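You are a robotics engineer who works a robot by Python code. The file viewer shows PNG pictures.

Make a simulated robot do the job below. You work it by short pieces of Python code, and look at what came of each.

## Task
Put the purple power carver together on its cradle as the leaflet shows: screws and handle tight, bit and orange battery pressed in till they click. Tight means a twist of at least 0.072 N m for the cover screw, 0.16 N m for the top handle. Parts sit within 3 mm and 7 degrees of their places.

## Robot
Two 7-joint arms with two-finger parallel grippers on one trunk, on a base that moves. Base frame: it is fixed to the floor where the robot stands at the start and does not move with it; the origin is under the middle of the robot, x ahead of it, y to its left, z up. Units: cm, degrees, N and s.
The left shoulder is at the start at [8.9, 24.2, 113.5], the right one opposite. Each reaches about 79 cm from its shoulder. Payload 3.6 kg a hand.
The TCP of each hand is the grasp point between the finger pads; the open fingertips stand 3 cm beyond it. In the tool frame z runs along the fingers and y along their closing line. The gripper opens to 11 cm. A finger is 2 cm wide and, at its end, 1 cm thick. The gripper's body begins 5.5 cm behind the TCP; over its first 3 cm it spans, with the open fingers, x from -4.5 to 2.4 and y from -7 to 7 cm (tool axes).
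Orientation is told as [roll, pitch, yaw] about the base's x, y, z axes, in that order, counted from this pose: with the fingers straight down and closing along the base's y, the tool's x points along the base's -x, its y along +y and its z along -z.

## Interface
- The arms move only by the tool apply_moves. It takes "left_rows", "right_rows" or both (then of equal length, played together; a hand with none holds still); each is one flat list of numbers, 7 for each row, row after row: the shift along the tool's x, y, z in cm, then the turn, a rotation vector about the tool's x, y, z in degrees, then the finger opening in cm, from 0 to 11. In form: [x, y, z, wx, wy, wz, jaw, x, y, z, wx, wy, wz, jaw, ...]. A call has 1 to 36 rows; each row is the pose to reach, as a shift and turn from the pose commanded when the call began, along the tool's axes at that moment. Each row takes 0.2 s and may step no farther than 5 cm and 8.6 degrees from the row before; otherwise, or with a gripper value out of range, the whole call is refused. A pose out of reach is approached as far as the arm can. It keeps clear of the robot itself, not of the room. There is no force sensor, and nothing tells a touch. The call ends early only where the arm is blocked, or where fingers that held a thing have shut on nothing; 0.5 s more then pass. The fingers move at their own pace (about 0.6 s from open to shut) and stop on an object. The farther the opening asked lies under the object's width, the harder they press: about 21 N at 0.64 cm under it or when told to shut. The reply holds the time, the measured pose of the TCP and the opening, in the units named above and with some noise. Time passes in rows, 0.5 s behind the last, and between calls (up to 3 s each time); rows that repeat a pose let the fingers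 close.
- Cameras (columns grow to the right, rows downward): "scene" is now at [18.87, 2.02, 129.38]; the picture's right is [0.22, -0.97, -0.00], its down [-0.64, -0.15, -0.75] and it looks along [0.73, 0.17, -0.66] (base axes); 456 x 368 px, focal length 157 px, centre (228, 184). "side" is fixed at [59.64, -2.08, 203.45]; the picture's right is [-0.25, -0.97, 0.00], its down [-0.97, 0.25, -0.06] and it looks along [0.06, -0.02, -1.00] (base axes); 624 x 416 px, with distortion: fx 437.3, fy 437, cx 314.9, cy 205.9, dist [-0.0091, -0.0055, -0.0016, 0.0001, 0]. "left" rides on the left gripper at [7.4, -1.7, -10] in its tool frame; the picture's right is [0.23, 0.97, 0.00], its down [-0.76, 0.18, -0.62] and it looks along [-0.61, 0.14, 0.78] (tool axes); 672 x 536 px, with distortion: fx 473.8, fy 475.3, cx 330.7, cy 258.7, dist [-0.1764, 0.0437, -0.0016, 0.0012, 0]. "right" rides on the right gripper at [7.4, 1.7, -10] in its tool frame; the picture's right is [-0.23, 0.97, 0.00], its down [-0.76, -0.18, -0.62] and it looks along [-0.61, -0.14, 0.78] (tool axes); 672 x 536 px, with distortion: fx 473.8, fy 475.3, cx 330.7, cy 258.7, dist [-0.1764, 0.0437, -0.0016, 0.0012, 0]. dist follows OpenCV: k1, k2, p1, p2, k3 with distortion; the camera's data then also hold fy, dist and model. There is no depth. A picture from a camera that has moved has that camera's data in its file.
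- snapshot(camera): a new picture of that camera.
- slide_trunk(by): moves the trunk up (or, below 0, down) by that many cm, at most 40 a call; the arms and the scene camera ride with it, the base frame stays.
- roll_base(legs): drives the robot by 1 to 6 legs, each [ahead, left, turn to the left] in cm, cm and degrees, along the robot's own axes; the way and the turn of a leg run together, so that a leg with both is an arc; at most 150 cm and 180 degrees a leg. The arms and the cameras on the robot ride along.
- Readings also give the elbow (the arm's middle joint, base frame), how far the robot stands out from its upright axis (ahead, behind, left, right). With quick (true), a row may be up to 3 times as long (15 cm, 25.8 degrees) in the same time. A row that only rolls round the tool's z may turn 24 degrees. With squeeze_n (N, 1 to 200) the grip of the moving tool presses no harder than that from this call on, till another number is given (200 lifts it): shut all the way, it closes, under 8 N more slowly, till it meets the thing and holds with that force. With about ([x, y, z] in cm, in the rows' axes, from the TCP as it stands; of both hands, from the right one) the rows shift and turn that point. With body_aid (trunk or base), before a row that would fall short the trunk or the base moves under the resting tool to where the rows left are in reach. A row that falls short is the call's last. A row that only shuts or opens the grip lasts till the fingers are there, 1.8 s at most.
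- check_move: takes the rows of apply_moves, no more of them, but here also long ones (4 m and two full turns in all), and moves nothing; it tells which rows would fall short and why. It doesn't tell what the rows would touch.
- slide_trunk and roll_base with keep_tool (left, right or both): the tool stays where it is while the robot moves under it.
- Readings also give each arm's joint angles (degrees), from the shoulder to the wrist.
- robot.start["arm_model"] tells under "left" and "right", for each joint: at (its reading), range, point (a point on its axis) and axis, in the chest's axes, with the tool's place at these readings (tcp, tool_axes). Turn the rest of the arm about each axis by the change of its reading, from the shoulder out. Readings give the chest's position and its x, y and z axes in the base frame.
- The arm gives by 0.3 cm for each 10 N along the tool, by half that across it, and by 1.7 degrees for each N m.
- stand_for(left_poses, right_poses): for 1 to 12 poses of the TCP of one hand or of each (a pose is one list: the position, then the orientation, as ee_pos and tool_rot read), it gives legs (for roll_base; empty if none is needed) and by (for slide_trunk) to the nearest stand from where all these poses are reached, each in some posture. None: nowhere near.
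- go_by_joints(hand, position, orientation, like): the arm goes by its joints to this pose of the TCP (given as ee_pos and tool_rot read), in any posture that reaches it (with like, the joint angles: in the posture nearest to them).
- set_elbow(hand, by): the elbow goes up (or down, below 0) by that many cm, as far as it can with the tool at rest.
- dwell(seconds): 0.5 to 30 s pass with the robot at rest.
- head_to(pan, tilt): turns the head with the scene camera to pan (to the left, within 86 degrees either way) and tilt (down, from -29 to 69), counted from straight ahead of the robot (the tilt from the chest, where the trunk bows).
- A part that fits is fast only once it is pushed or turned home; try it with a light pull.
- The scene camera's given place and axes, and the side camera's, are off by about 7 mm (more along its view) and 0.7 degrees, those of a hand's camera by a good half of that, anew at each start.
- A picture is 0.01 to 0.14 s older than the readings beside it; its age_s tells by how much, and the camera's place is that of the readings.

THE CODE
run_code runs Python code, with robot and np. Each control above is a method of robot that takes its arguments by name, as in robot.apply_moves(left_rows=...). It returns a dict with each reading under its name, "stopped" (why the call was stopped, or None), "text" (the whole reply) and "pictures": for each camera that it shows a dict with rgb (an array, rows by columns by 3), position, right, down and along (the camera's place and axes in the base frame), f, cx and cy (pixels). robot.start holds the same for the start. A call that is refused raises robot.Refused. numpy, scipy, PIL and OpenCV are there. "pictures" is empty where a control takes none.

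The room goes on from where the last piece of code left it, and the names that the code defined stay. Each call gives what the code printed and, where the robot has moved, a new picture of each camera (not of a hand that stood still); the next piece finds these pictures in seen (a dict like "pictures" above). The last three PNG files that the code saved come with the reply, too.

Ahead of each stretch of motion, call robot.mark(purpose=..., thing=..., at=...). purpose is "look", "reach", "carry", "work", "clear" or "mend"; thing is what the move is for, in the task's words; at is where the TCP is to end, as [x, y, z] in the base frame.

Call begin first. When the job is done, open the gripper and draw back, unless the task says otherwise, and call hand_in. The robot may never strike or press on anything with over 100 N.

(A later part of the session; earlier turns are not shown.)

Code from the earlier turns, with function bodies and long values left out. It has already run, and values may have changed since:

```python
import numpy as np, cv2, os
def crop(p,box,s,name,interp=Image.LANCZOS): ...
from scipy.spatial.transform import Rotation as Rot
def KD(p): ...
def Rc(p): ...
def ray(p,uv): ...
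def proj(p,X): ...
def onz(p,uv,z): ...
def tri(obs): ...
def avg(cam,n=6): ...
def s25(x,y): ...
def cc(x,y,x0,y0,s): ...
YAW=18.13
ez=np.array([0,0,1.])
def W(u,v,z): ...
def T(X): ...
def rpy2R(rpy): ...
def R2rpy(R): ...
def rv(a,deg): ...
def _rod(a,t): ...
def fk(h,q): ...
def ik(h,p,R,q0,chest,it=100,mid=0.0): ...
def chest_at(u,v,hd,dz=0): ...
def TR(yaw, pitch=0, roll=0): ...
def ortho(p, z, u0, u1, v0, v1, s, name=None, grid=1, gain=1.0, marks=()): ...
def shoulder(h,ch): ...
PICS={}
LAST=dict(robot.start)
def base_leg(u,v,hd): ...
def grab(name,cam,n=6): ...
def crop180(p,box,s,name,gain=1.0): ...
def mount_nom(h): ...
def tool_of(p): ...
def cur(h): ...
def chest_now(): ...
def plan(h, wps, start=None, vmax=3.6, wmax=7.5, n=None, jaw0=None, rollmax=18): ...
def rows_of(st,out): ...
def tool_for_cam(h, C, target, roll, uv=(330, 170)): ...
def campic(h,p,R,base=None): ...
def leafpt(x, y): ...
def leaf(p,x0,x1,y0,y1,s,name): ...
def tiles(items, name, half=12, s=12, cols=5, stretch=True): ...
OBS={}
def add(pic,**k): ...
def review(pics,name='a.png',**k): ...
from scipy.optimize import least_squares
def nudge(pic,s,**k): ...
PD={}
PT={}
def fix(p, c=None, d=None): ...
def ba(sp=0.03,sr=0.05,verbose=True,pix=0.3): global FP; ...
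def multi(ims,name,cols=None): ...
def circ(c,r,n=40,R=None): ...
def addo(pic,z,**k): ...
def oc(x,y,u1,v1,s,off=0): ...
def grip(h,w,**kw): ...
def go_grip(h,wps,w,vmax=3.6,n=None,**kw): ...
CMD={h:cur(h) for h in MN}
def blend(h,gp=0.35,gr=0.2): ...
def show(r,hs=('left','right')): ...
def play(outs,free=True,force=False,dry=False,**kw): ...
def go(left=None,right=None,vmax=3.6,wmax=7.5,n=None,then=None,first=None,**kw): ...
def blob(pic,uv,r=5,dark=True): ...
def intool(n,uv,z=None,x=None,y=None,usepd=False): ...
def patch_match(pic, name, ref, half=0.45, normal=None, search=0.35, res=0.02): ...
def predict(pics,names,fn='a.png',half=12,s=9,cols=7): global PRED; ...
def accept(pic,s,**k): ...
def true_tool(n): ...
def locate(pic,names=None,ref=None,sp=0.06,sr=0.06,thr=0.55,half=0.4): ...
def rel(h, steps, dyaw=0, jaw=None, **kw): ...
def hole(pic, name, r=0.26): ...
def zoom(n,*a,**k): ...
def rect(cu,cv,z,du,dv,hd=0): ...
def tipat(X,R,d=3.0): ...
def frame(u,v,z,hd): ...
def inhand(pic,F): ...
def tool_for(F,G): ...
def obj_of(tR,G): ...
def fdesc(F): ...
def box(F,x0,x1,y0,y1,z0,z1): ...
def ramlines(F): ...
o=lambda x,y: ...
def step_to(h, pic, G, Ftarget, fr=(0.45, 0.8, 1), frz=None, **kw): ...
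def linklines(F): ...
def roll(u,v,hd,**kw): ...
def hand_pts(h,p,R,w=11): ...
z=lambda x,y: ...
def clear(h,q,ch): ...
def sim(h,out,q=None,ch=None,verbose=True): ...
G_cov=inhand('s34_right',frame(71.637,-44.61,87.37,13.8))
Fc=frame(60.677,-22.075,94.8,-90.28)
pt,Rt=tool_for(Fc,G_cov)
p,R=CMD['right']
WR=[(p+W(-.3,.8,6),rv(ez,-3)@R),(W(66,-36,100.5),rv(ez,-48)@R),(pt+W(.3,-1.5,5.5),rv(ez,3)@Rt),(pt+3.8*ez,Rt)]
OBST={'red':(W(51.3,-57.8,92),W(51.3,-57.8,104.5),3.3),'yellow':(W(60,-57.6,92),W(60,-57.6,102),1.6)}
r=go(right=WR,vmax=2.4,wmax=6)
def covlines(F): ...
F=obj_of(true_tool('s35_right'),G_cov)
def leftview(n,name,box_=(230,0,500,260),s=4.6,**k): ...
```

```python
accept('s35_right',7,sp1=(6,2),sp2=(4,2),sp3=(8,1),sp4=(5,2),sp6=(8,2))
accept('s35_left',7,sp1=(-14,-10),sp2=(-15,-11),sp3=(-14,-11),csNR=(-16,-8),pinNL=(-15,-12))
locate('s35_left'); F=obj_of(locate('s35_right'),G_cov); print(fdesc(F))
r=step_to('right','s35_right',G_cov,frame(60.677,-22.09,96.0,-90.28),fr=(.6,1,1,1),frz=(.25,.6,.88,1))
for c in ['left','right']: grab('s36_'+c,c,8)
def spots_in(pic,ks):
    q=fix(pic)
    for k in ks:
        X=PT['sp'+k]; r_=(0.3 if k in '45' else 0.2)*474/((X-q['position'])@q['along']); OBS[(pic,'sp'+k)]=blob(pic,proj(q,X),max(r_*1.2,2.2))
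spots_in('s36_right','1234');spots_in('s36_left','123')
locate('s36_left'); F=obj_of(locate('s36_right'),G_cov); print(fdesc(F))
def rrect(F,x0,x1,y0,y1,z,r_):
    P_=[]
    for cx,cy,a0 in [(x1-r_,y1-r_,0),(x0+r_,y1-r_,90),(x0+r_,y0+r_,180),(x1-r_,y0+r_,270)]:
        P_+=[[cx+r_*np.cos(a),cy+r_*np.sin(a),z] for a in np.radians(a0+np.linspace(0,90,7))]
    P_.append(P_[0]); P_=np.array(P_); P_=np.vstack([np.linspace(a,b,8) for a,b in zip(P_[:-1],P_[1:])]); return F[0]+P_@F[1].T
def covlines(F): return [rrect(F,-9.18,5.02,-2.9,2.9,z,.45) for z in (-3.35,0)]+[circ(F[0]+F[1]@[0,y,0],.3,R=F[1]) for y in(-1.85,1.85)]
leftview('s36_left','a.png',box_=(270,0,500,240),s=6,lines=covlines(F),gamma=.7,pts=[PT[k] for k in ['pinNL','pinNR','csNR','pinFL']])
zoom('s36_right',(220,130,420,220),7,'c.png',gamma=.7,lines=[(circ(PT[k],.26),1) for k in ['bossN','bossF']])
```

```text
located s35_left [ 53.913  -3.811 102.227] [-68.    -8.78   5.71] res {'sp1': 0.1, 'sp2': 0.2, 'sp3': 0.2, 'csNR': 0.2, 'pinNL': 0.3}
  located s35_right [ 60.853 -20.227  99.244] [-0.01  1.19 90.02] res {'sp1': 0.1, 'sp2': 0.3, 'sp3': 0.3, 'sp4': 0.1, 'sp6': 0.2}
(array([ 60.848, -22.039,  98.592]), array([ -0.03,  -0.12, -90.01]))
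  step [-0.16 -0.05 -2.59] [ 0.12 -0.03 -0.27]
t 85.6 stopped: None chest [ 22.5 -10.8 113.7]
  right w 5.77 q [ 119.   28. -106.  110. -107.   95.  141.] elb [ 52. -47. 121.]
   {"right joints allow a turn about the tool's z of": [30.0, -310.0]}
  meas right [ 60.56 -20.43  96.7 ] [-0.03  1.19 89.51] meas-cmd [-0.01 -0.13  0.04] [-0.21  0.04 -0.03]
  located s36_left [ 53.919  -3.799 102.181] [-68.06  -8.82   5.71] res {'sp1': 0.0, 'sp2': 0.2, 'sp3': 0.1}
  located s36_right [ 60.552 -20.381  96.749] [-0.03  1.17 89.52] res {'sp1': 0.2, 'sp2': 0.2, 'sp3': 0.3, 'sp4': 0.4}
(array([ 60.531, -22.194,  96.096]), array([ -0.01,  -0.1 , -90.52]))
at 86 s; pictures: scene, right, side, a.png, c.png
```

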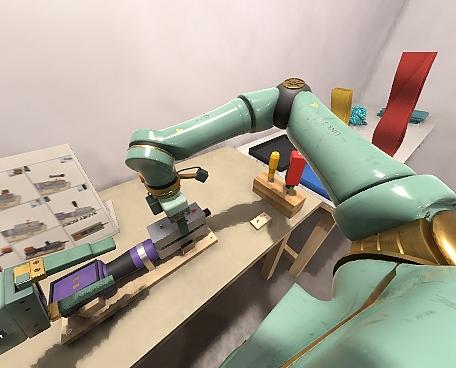

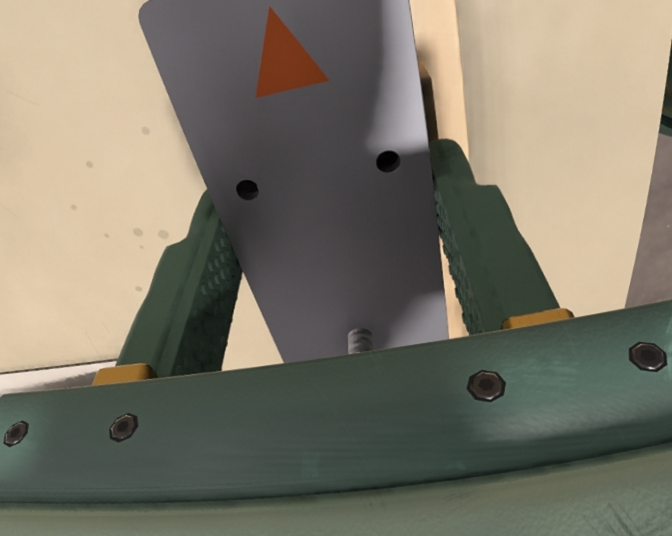

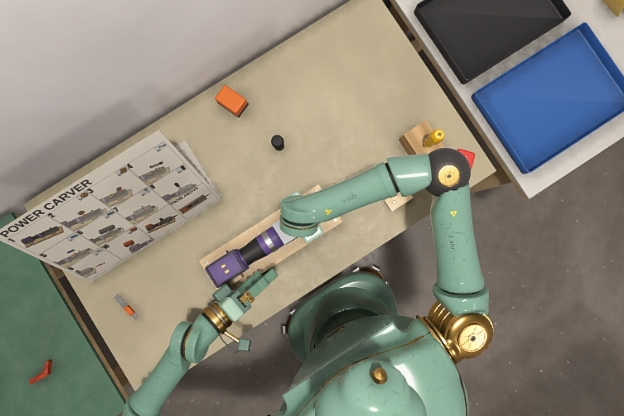

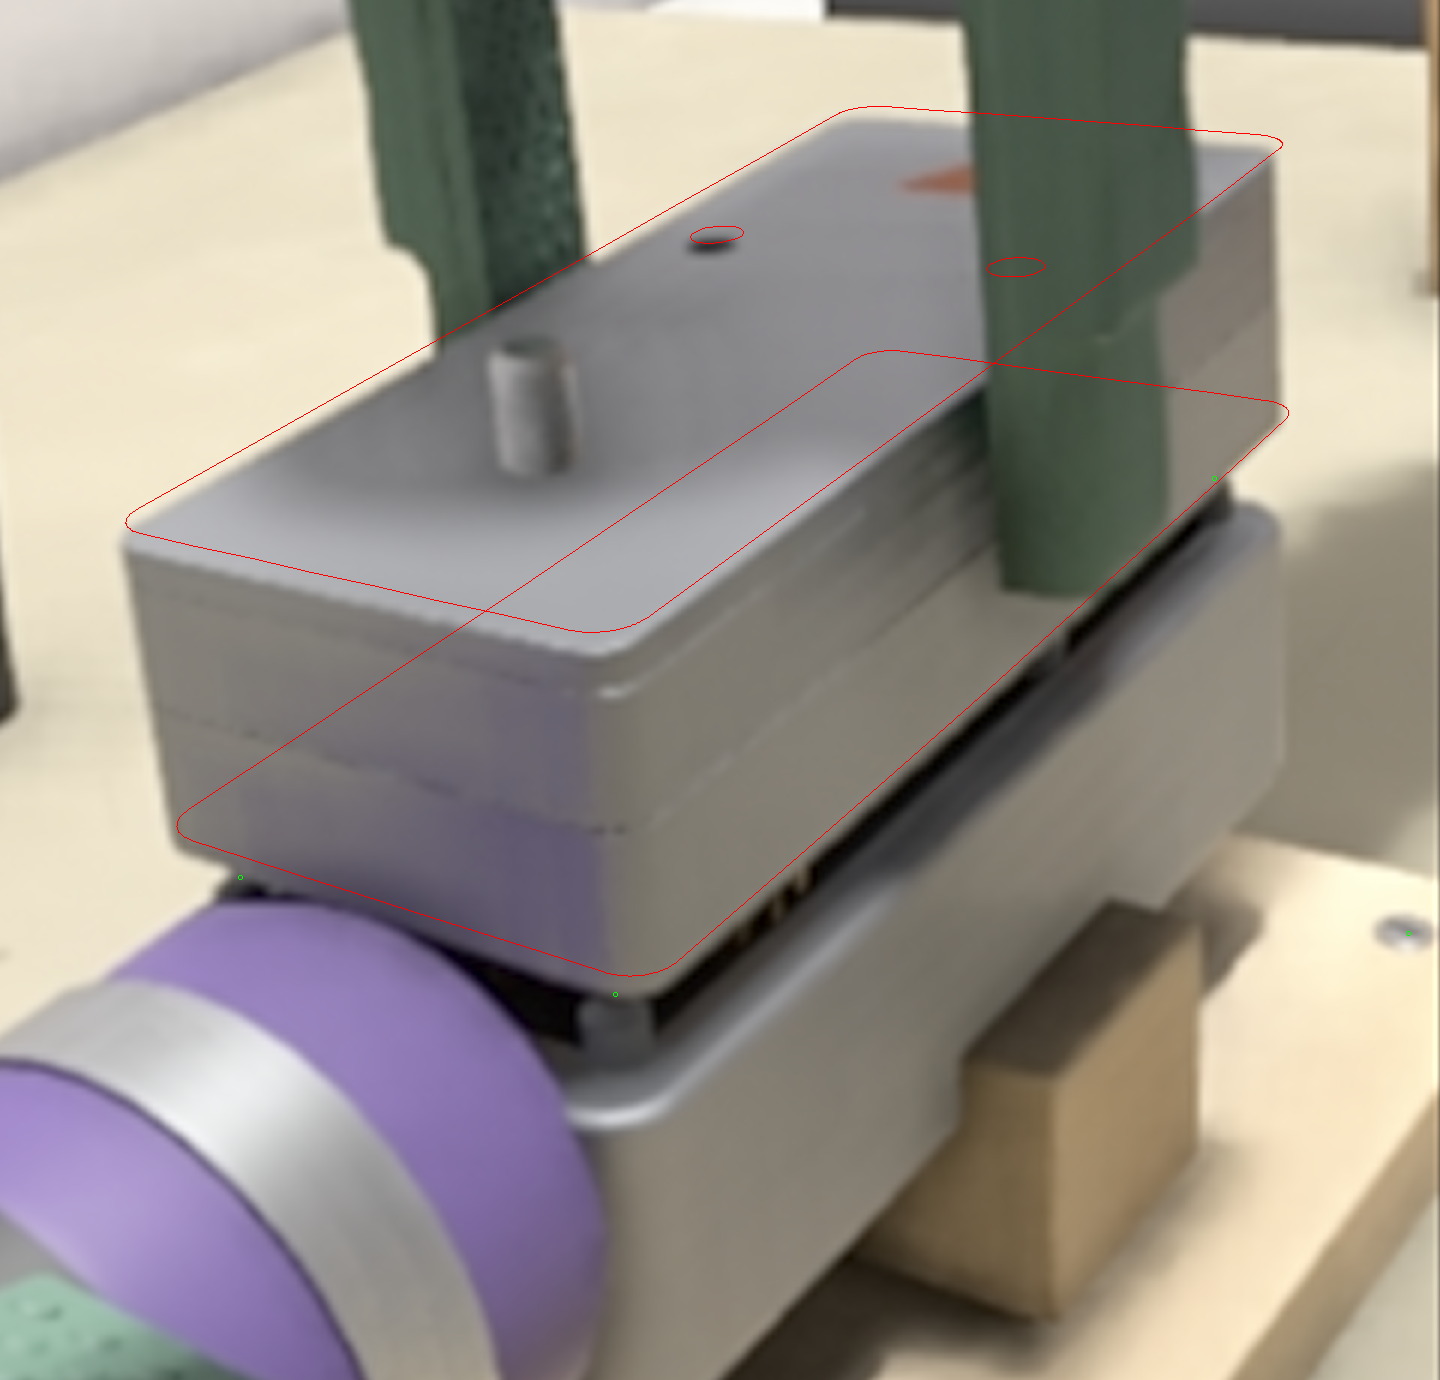

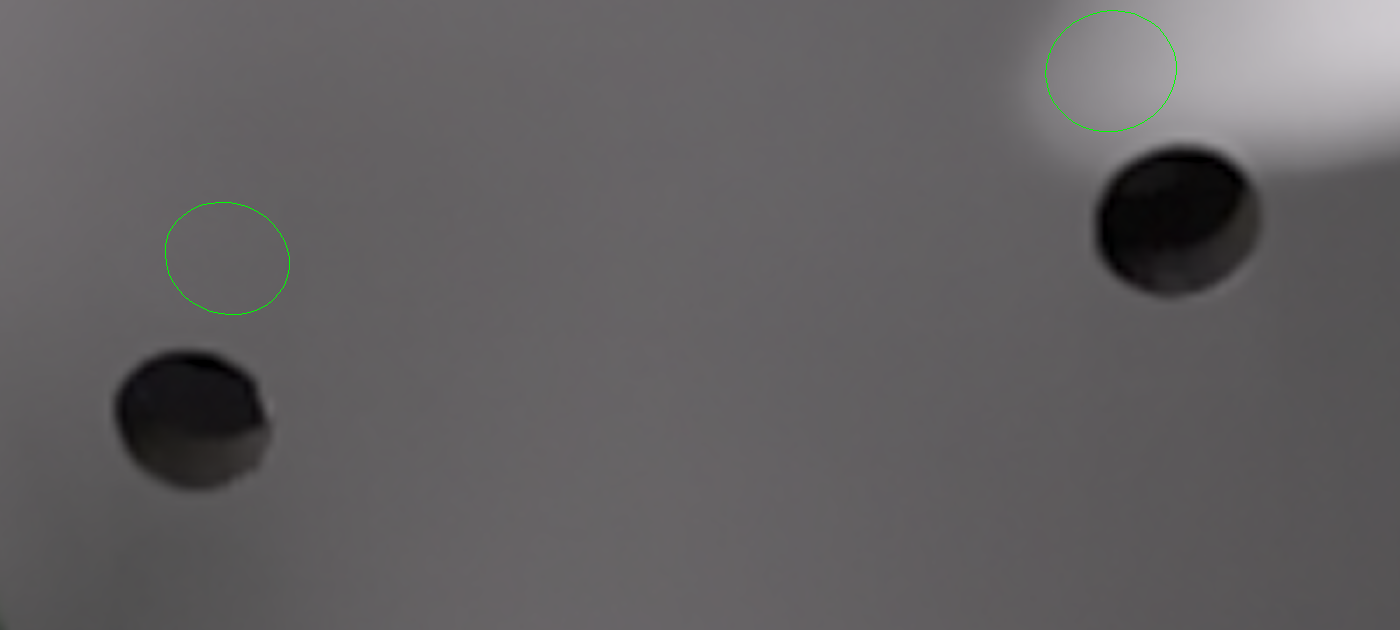

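```python
def track(pic,ref,names,half=6,search=5):
    # same camera, nearly the same pose: follow points by their pixel patches
    A=np.log(np.asarray(PICS[ref]['rgb'],np.float32).mean(2)+15);B=np.log(np.asarray(PICS[pic]['rgb'],np.float32).mean(2)+15); k=8
    def pat(I,c,h):
        g=np.arange(-h*k,h*k+1)/k; mx,my=np.meshgrid(g+c[0],g+c[1]); return cv2.remap(I,mx.astype(np.float32),my.astype(np.float32),cv2.INTER_CUBIC,borderMode=cv2.BORDER_REPLICATE)
    for n in names:
        c=OBS[(ref,n)]; m=cv2.matchTemplate(pat(B,c,half+search),pat(A,c,half),cv2.TM_CCOEFF_NORMED); j,i=np.unravel_index(m.argmax(),m.shape)
        if m.max()>.7: OBS[(pic,n)]=c+np.array([i,j])/k-search
        else: print('  lost',n,round(m.max(),2))
def joint(pic,G,extra,sp=0.07,sr=0.06):
    # extra: (other picture, point in the held thing's frame, pixel)
    ks=[b for a,b in OBS if a==pic and b in PT]; X=np.array([PT[k] for k in ks]).reshape(-1,3); U=np.array([OBS[(pic,k)] for k in ks]).reshape(-1,2)
    def f(d):
        PD[pic]=d; F=obj_of(true_tool(pic),G)
        return np.concatenate([(proj(fix(pic),X)-U).ravel()/0.3,d/([sp]*3+[sr]*3)]+[(proj(fix(o),F[0]+F[1]@x)-uv)/.4 for o,x,uv in extra])
    s=least_squares(f,np.zeros(6)); PD[pic]=s.x; F=obj_of(true_tool(pic),G); print('  joint',fdesc(F),'cost',round(2*s.cost,1)); return F
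track('s36_left','s35_left',['csNR','sp1','sp3']); locate('s36_left')
F=obj_of(true_tool('s36_right'),G_cov); uv=blob('s36_left',proj(fix('s36_left'),F[0]+F[1]@[0,1.85,0]),3.5)
F=joint('s36_right',G_cov,[('s36_left',[0,1.85,0],uv)])
d=np.array([60.677,-22.08,95.2])-T(F[0]); print(d)
r=rel('right',[(d[0]*.7,d[1]*.7,d[2]*k) for k in (.25,.6,1)],dyaw=0.15)
def see_cover(n):
    for c in ['left','right']: grab(n+'_'+c,c,6)
    spots_in(n+'_right','1234'); track(n+'_left','s36_left',['csNR','sp1','sp2','sp3']); locate(n+'_left')
    F=obj_of(locate(n+'_right'),G_cov); uv=blob(n+'_left',proj(fix(n+'_left'),F[0]+F[1]@[0,1.85,0]),3.5)
    F=joint(n+'_right',G_cov,[(n+'_left',[0,1.85,0],uv)])
    leftview(n+'_left','a.png',box_=(270,0,500,240),s=6,lines=covlines(F),gamma=.7)
    zoom(n+'_right',(220,130,420,220),7,'c.png',gamma=.55,lines=[(circ(PT[k],.26),1) for k in ['bossN','bossF']]); return F
F=see_cover('s37')
```

```text
located s36_left [ 53.9    -3.783 102.19 ] [-68.06  -8.82   5.7 ] res {'sp1': 0.1, 'sp2': 0.1, 'sp3': 0.2, 'csNR': 0.1}
  joint (array([ 60.586, -22.149,  96.004]), array([  0.01,  -0.1 , -90.53])) cost 10.8
[ 0.091  0.069 -0.804]
t 86.6 stopped: None chest [ 22.5 -10.8 113.7]
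  right w 5.77 q [ 118.   28. -106.  110. -107.   94.  141.] elb [ 53. -47. 121.]
   {"right joints allow a turn about the tool's z of": [30.0, -310.0]}
  meas right [ 60.72 -20.41  95.89] [ 0.33  1.01 89.65] meas-cmd [ 0.08 -0.16  0.04] [-0.03  0.39 -0.05]
  located s37_left [ 53.912  -3.785 102.172] [-68.07  -8.82   5.7 ] res {'csNR': 0.1, 'sp1': 0.1, 'sp2': 0.1, 'sp3': 0.4}
  located s37_right [ 60.661 -20.298  95.972] [ 0.33  0.97 89.68] res {'sp1': 0.1, 'sp2': 0.3, 'sp3': 0.4, 'sp4': 0.9}
  joint (array([ 60.694, -22.055,  95.189]), array([ -0.3 ,   0.11, -90.38])) cost 31.3
at 87 s; pictures: scene, right, side, a.png, c.png
```

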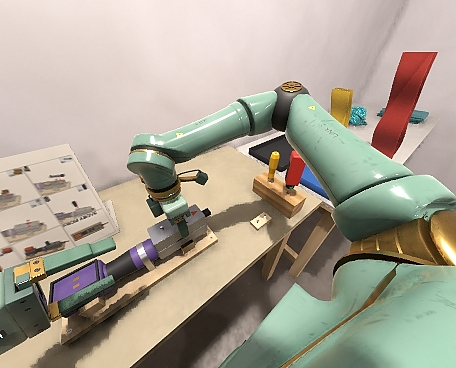

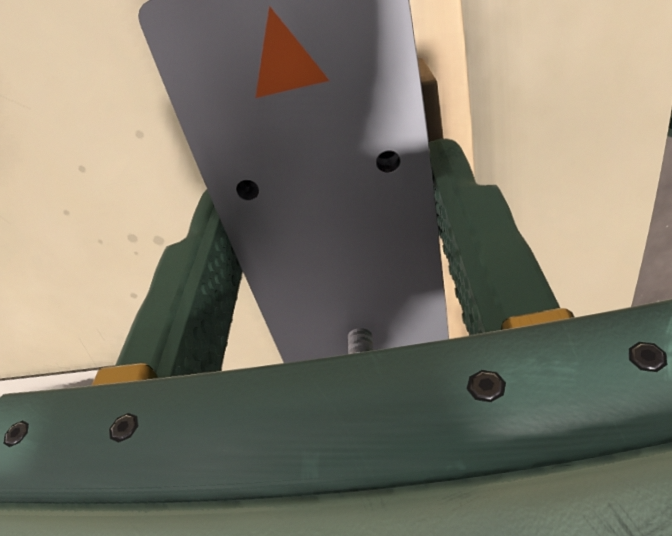

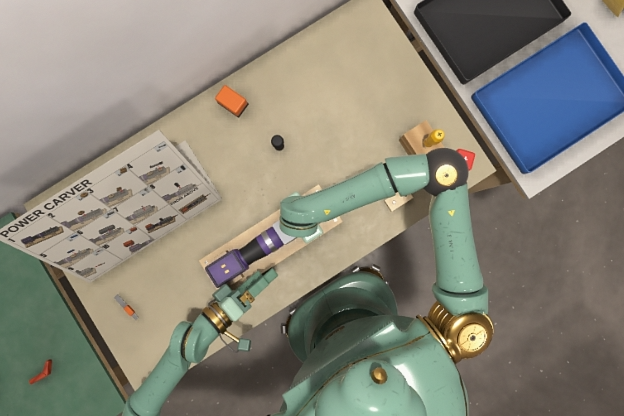

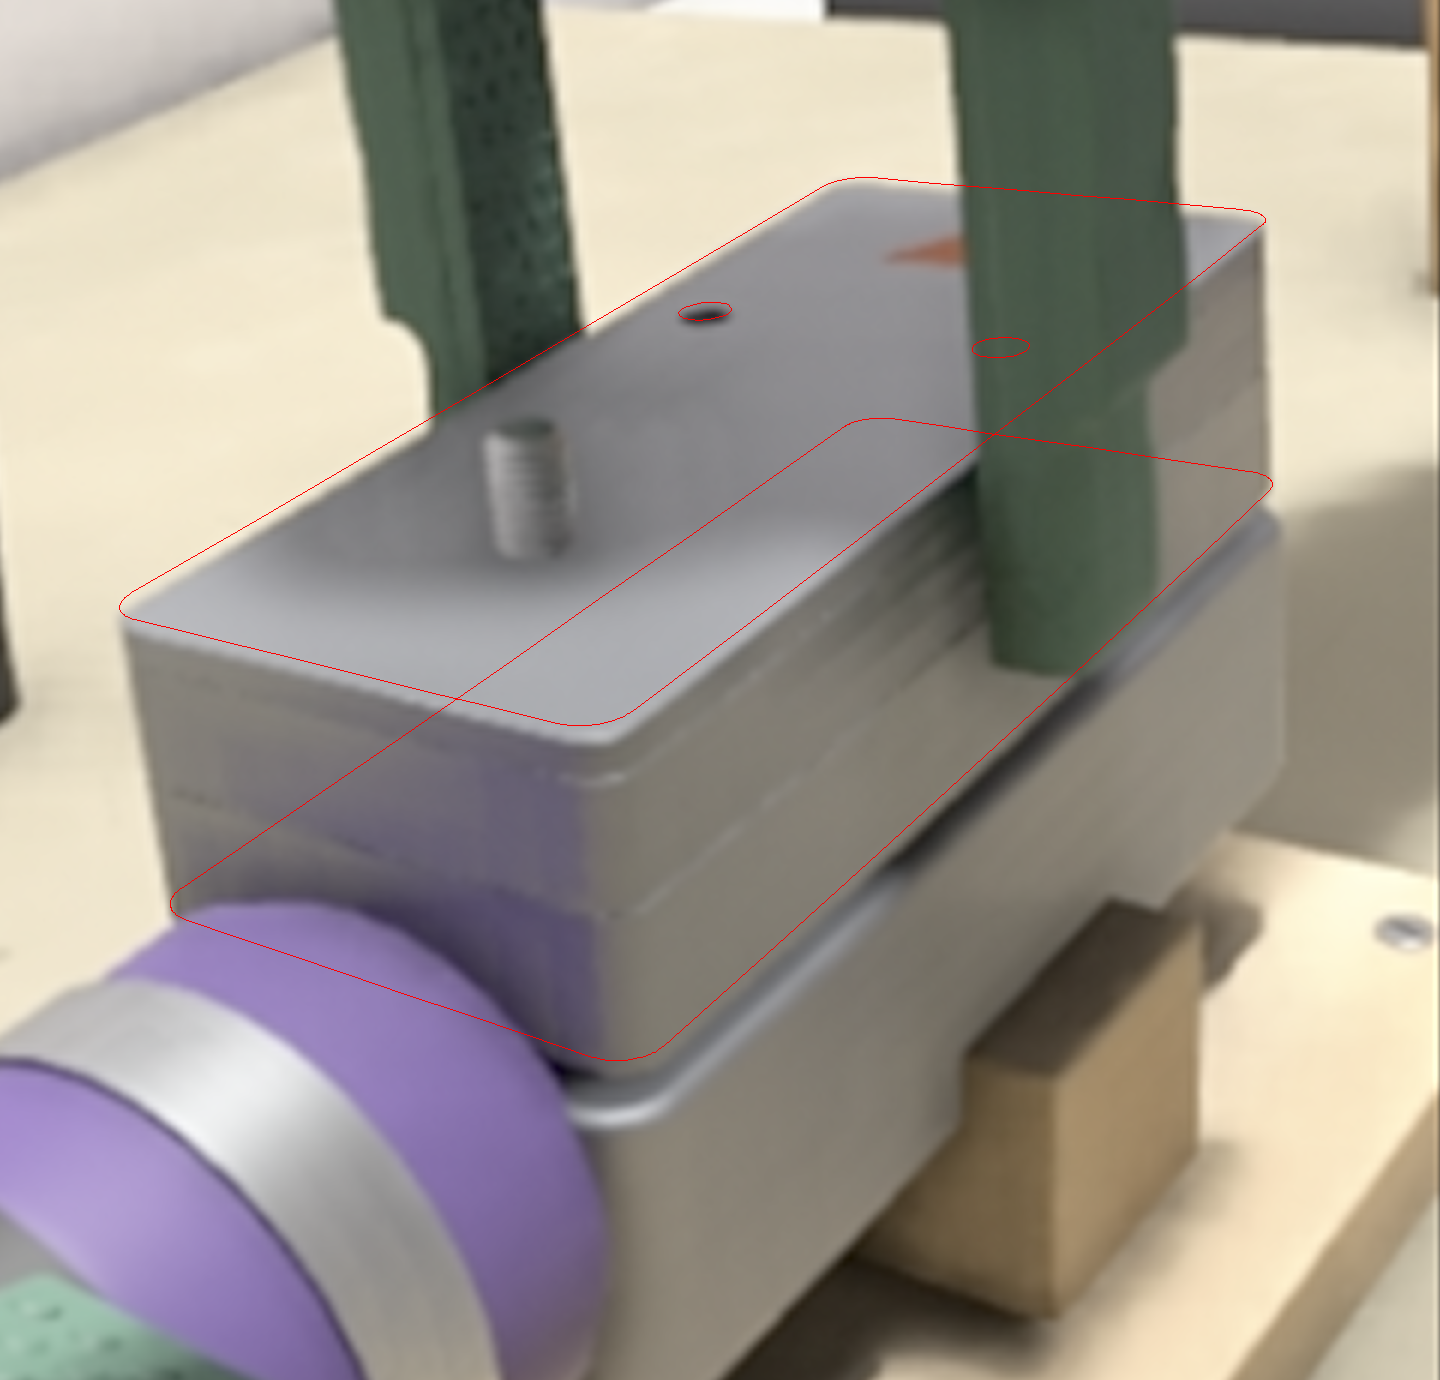

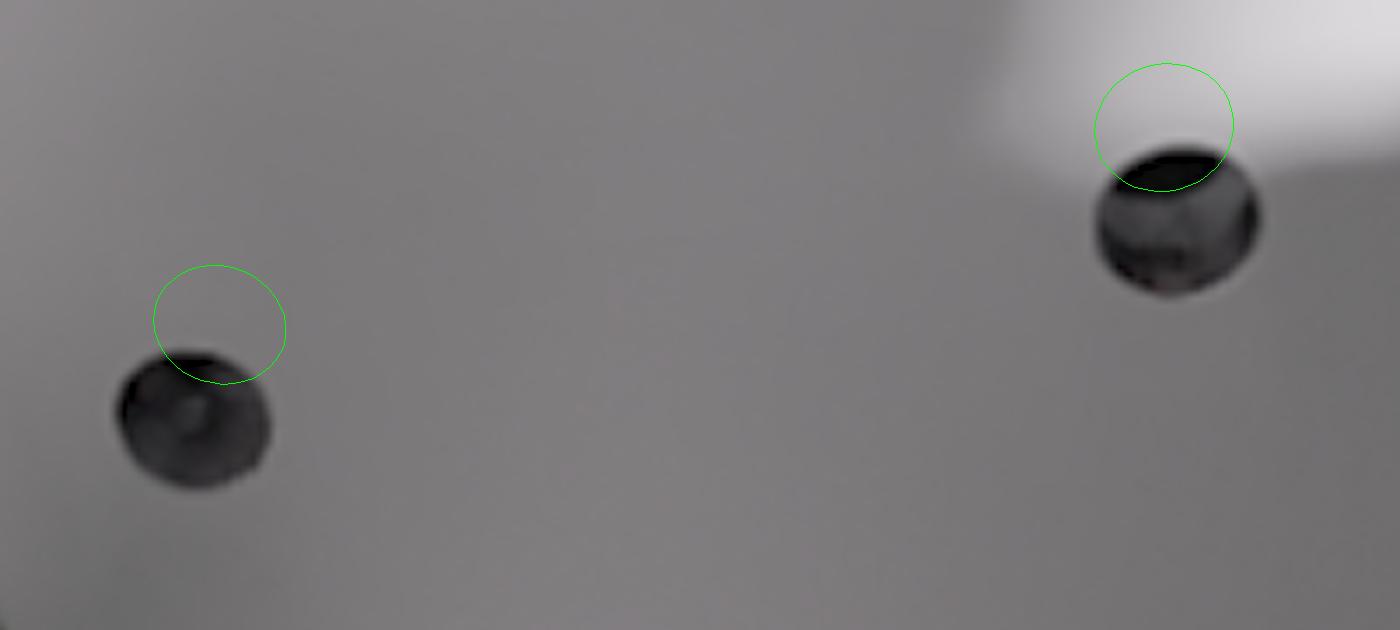

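```python
r=rel('right',[(0,0,-.2),(0,0,-.38),(0,0,-.5)])
F=see_cover('s38')
```

```text
t 87.4 stopped: None chest [ 22.4 -10.8 113.7]
  right w 5.77 q [ 117.   28. -106.  110. -108.   93.  142.] elb [ 52. -47. 121.]
   {"right joints allow a turn about the tool's z of": [30.0, -310.0]}
  meas right [ 60.65 -20.35  95.62] [-0.08  0.88 89.68] meas-cmd [ 0.01 -0.1   0.26] [ 0.09 -0.02 -0.01]
  located s38_left [ 53.887  -3.783 102.187] [-68.06  -8.83   5.71] res {'csNR': 0.1, 'sp1': 0.1, 'sp2': 0.1, 'sp3': 0.2}
  located s38_right [ 60.611 -20.314  95.667] [-0.07  0.87 89.68] res {'sp1': 0.4, 'sp2': 0.4, 'sp3': 0.4, 'sp4': 1.2}
  joint (array([ 60.668, -22.059,  94.895]), array([  0.04,   0.19, -90.37])) cost 35.5
at 87 s; pictures: scene, side, a.png, c.png
```

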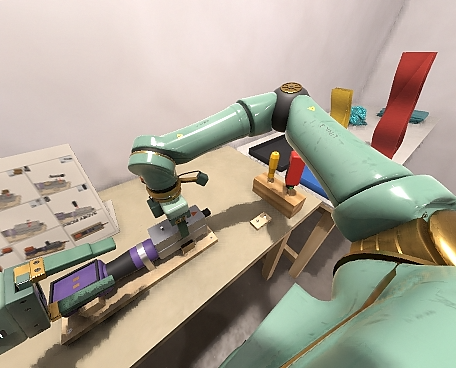

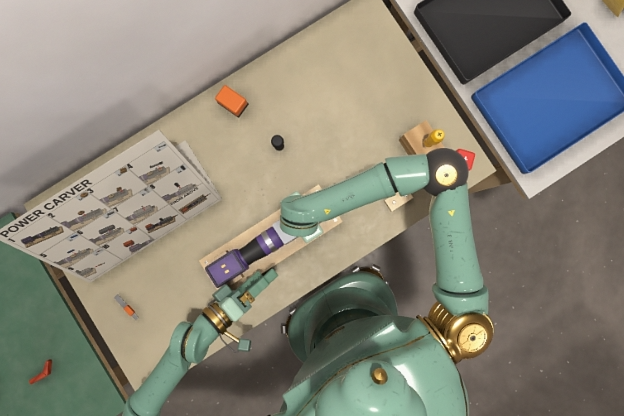

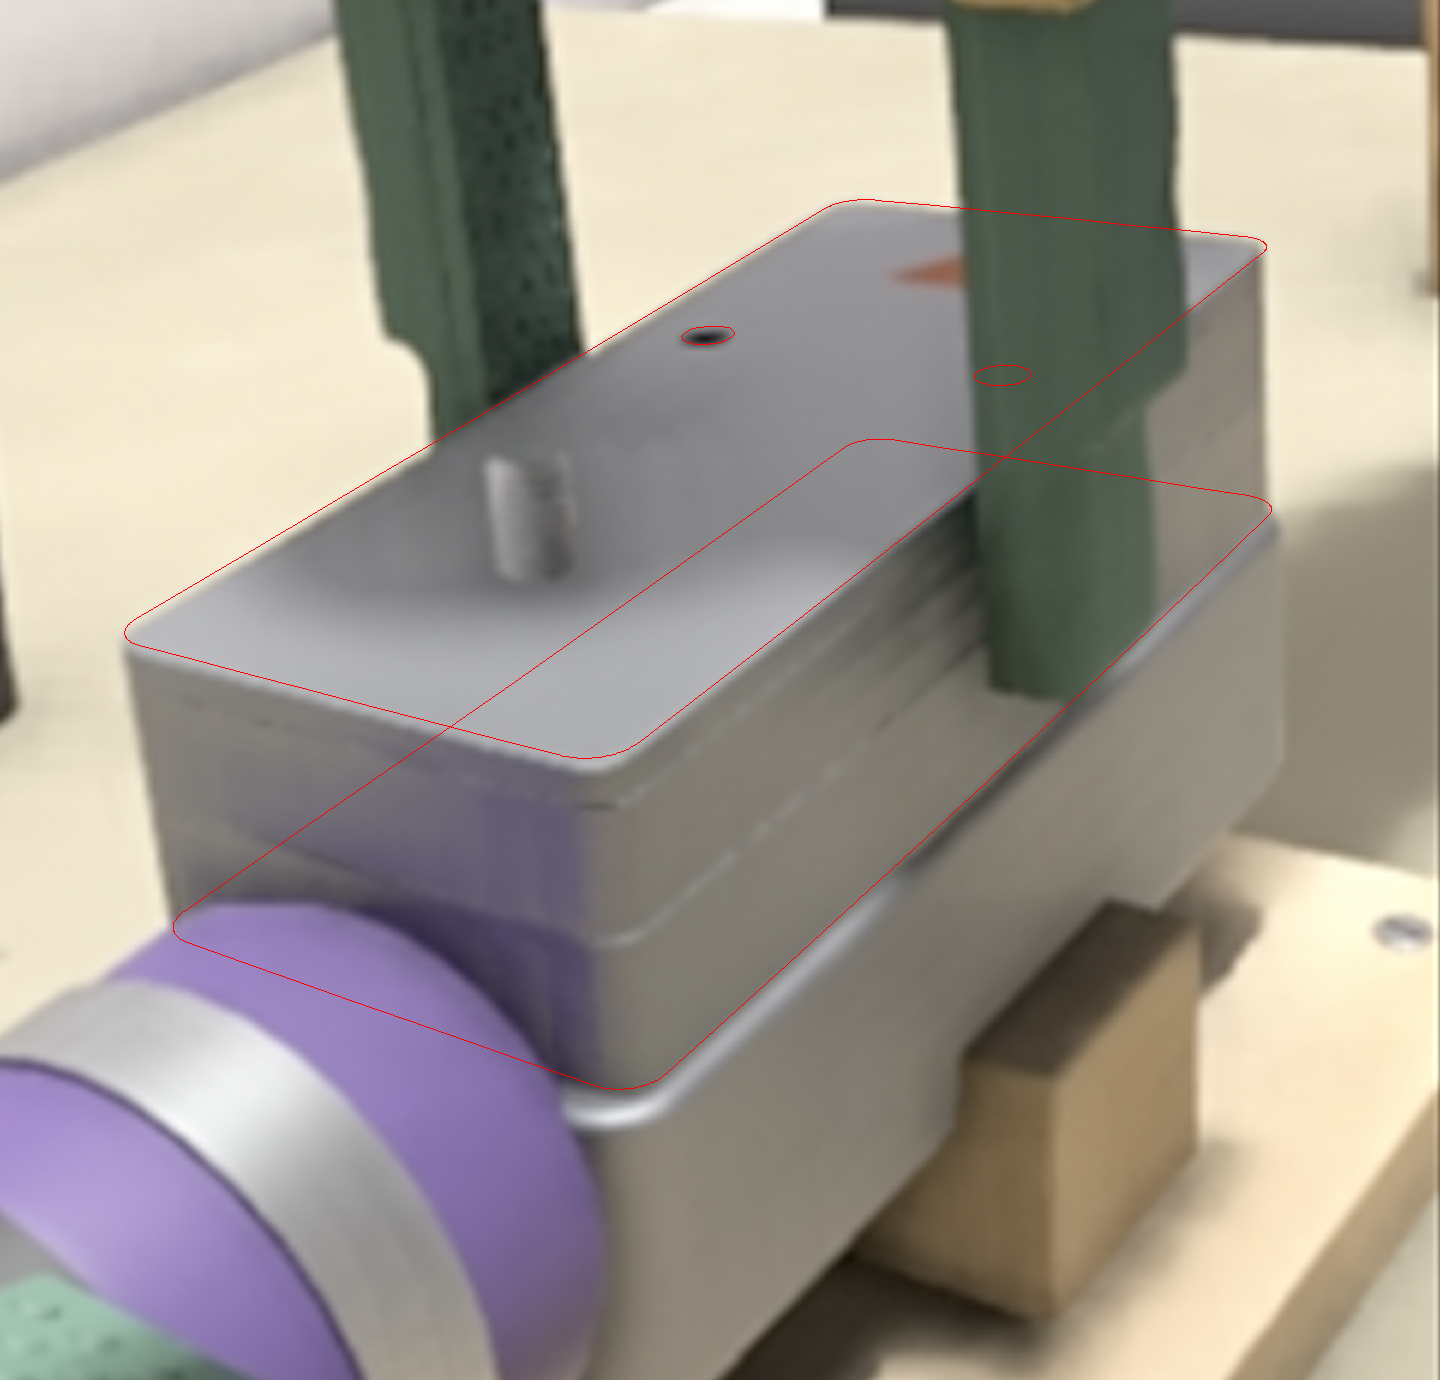

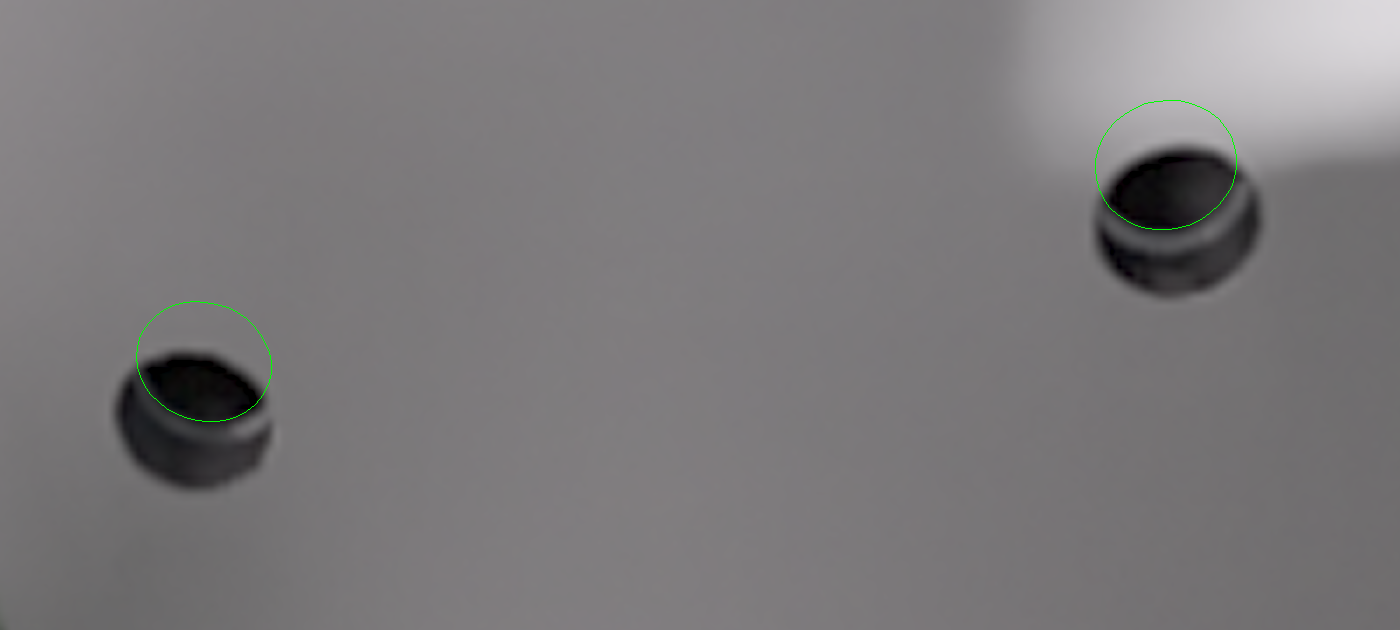

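```python
p0,R0_=CMD['right']
for roll_ in [0,-45,-70,-90,-120]:
    p,R=tool_for_cam('right',W(62,-37,114),W(52.5,-58,97),roll_,uv=(335,165))
    print(roll_,T(p).round(1),R2rpy(rv(ez,-YAW)@R).round(),np.degrees(Rot.from_matrix(R@R0_.T).magnitude()).round(),np.degrees(Rot.from_matrix(R@TR(-225).T).magnitude()).round())
    go(right=[(p0+5*ez,R0_,9),(p,R,11)],first={'right':8},dry=True)
```

```text
0 [ 57.3 -47.2 108.3] [  -7.  -25. -100.] 169.0 125.0
27 rows; every row is in reach
  sim right [ 160.   48. -143.  112. -111.  124.  -79.] err 0.0 elbow [ 38. -57. 131.] min elbow z 120 clear {'red': 9.9, 'yellow': 14.8}
-45 [ 56.1 -46.2 107.8] [  32.  -21. -143.] 135.0 94.0
23 rows; every row is in reach
  sim right [ 164.   45. -145.  128. -122.  118.  -22.] err 0.01 elbow [ 37. -56. 133.] min elbow z 120 clear {'red': 9.9, 'yellow': 14.8}
-70 [ 55.9 -45.6 107.1] [  48.   -8. -162.] 118.0 80.0
20 rows; every row is in reach
  sim right [ 160.   38. -145.  132. -129.  122.    7.] err 0.01 elbow [ 40. -53. 134.] min elbow z 120 clear {'red': 9.9, 'yellow': 14.8}
-90 [ 56.  -45.2 106.6] [  58.    5. -175.] 105.0 74.0
19 rows; every row is in reach
  sim right [ 155.   32. -145.  132. -135.  129.   26.] err 0.01 elbow [ 43. -50. 134.] min elbow z 120 clear {'red': 9.9, 'yellow': 14.8}
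-120 [ 56.6 -44.7 105.7] [ 67.  27. 170.] 90.0 71.0
16 rows; every row is in reach
  sim right [ 146.   24. -145.  125. -145.  146.   46.] err 0.01 elbow [ 47. -46. 132.] min elbow z 120 clear {'red': 9.9, 'yellow': 14.8}
at 87 s; pictures: scene, side
```

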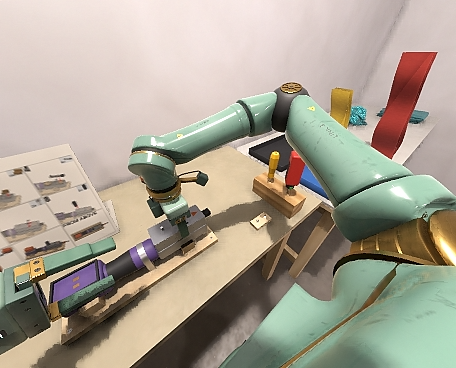

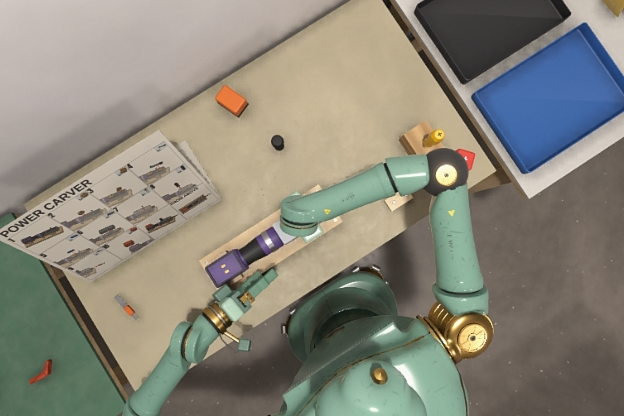

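```python
p,R=tool_for_cam('right',W(61,-35,114),W(52.5,-58,97),0,uv=(335,165))
robot.mark(purpose='reach',thing='screwdriver',at=list(W(51.3,-58,102)))
r=go(right=[(p0+5*ez,rv(ez,3)@R0_,8.5),(p,R,11)],first={'right':8},wmax=8)
for c in ['left','right','scene','side']: grab('s39_'+c,c,8)
zoom('s39_right',(100,0,560,380),3.4,None).rotate(180).save('b.png')
leftview('s39_left','a.png',box_=(270,0,500,240),s=6,gamma=.8)
```

```text
t 93.2 stopped: None chest [ 22.4 -10.8 113.7]
  right w 10.8 q [ 152.   51. -131.  113. -122.  136.  -85.] elb [ 39. -58. 129.]
   {"right joints allow a turn about the tool's z of": [270.0, -90.0]}
  meas right [ 57.16 -45.84 108.67] [ -7.28 -26.84 -95.85] meas-cmd [ 0.19 -0.22  0.01] [ 0.19  0.18 -0.03]
at 93 s; pictures: scene, right, side, b.png, a.png
```

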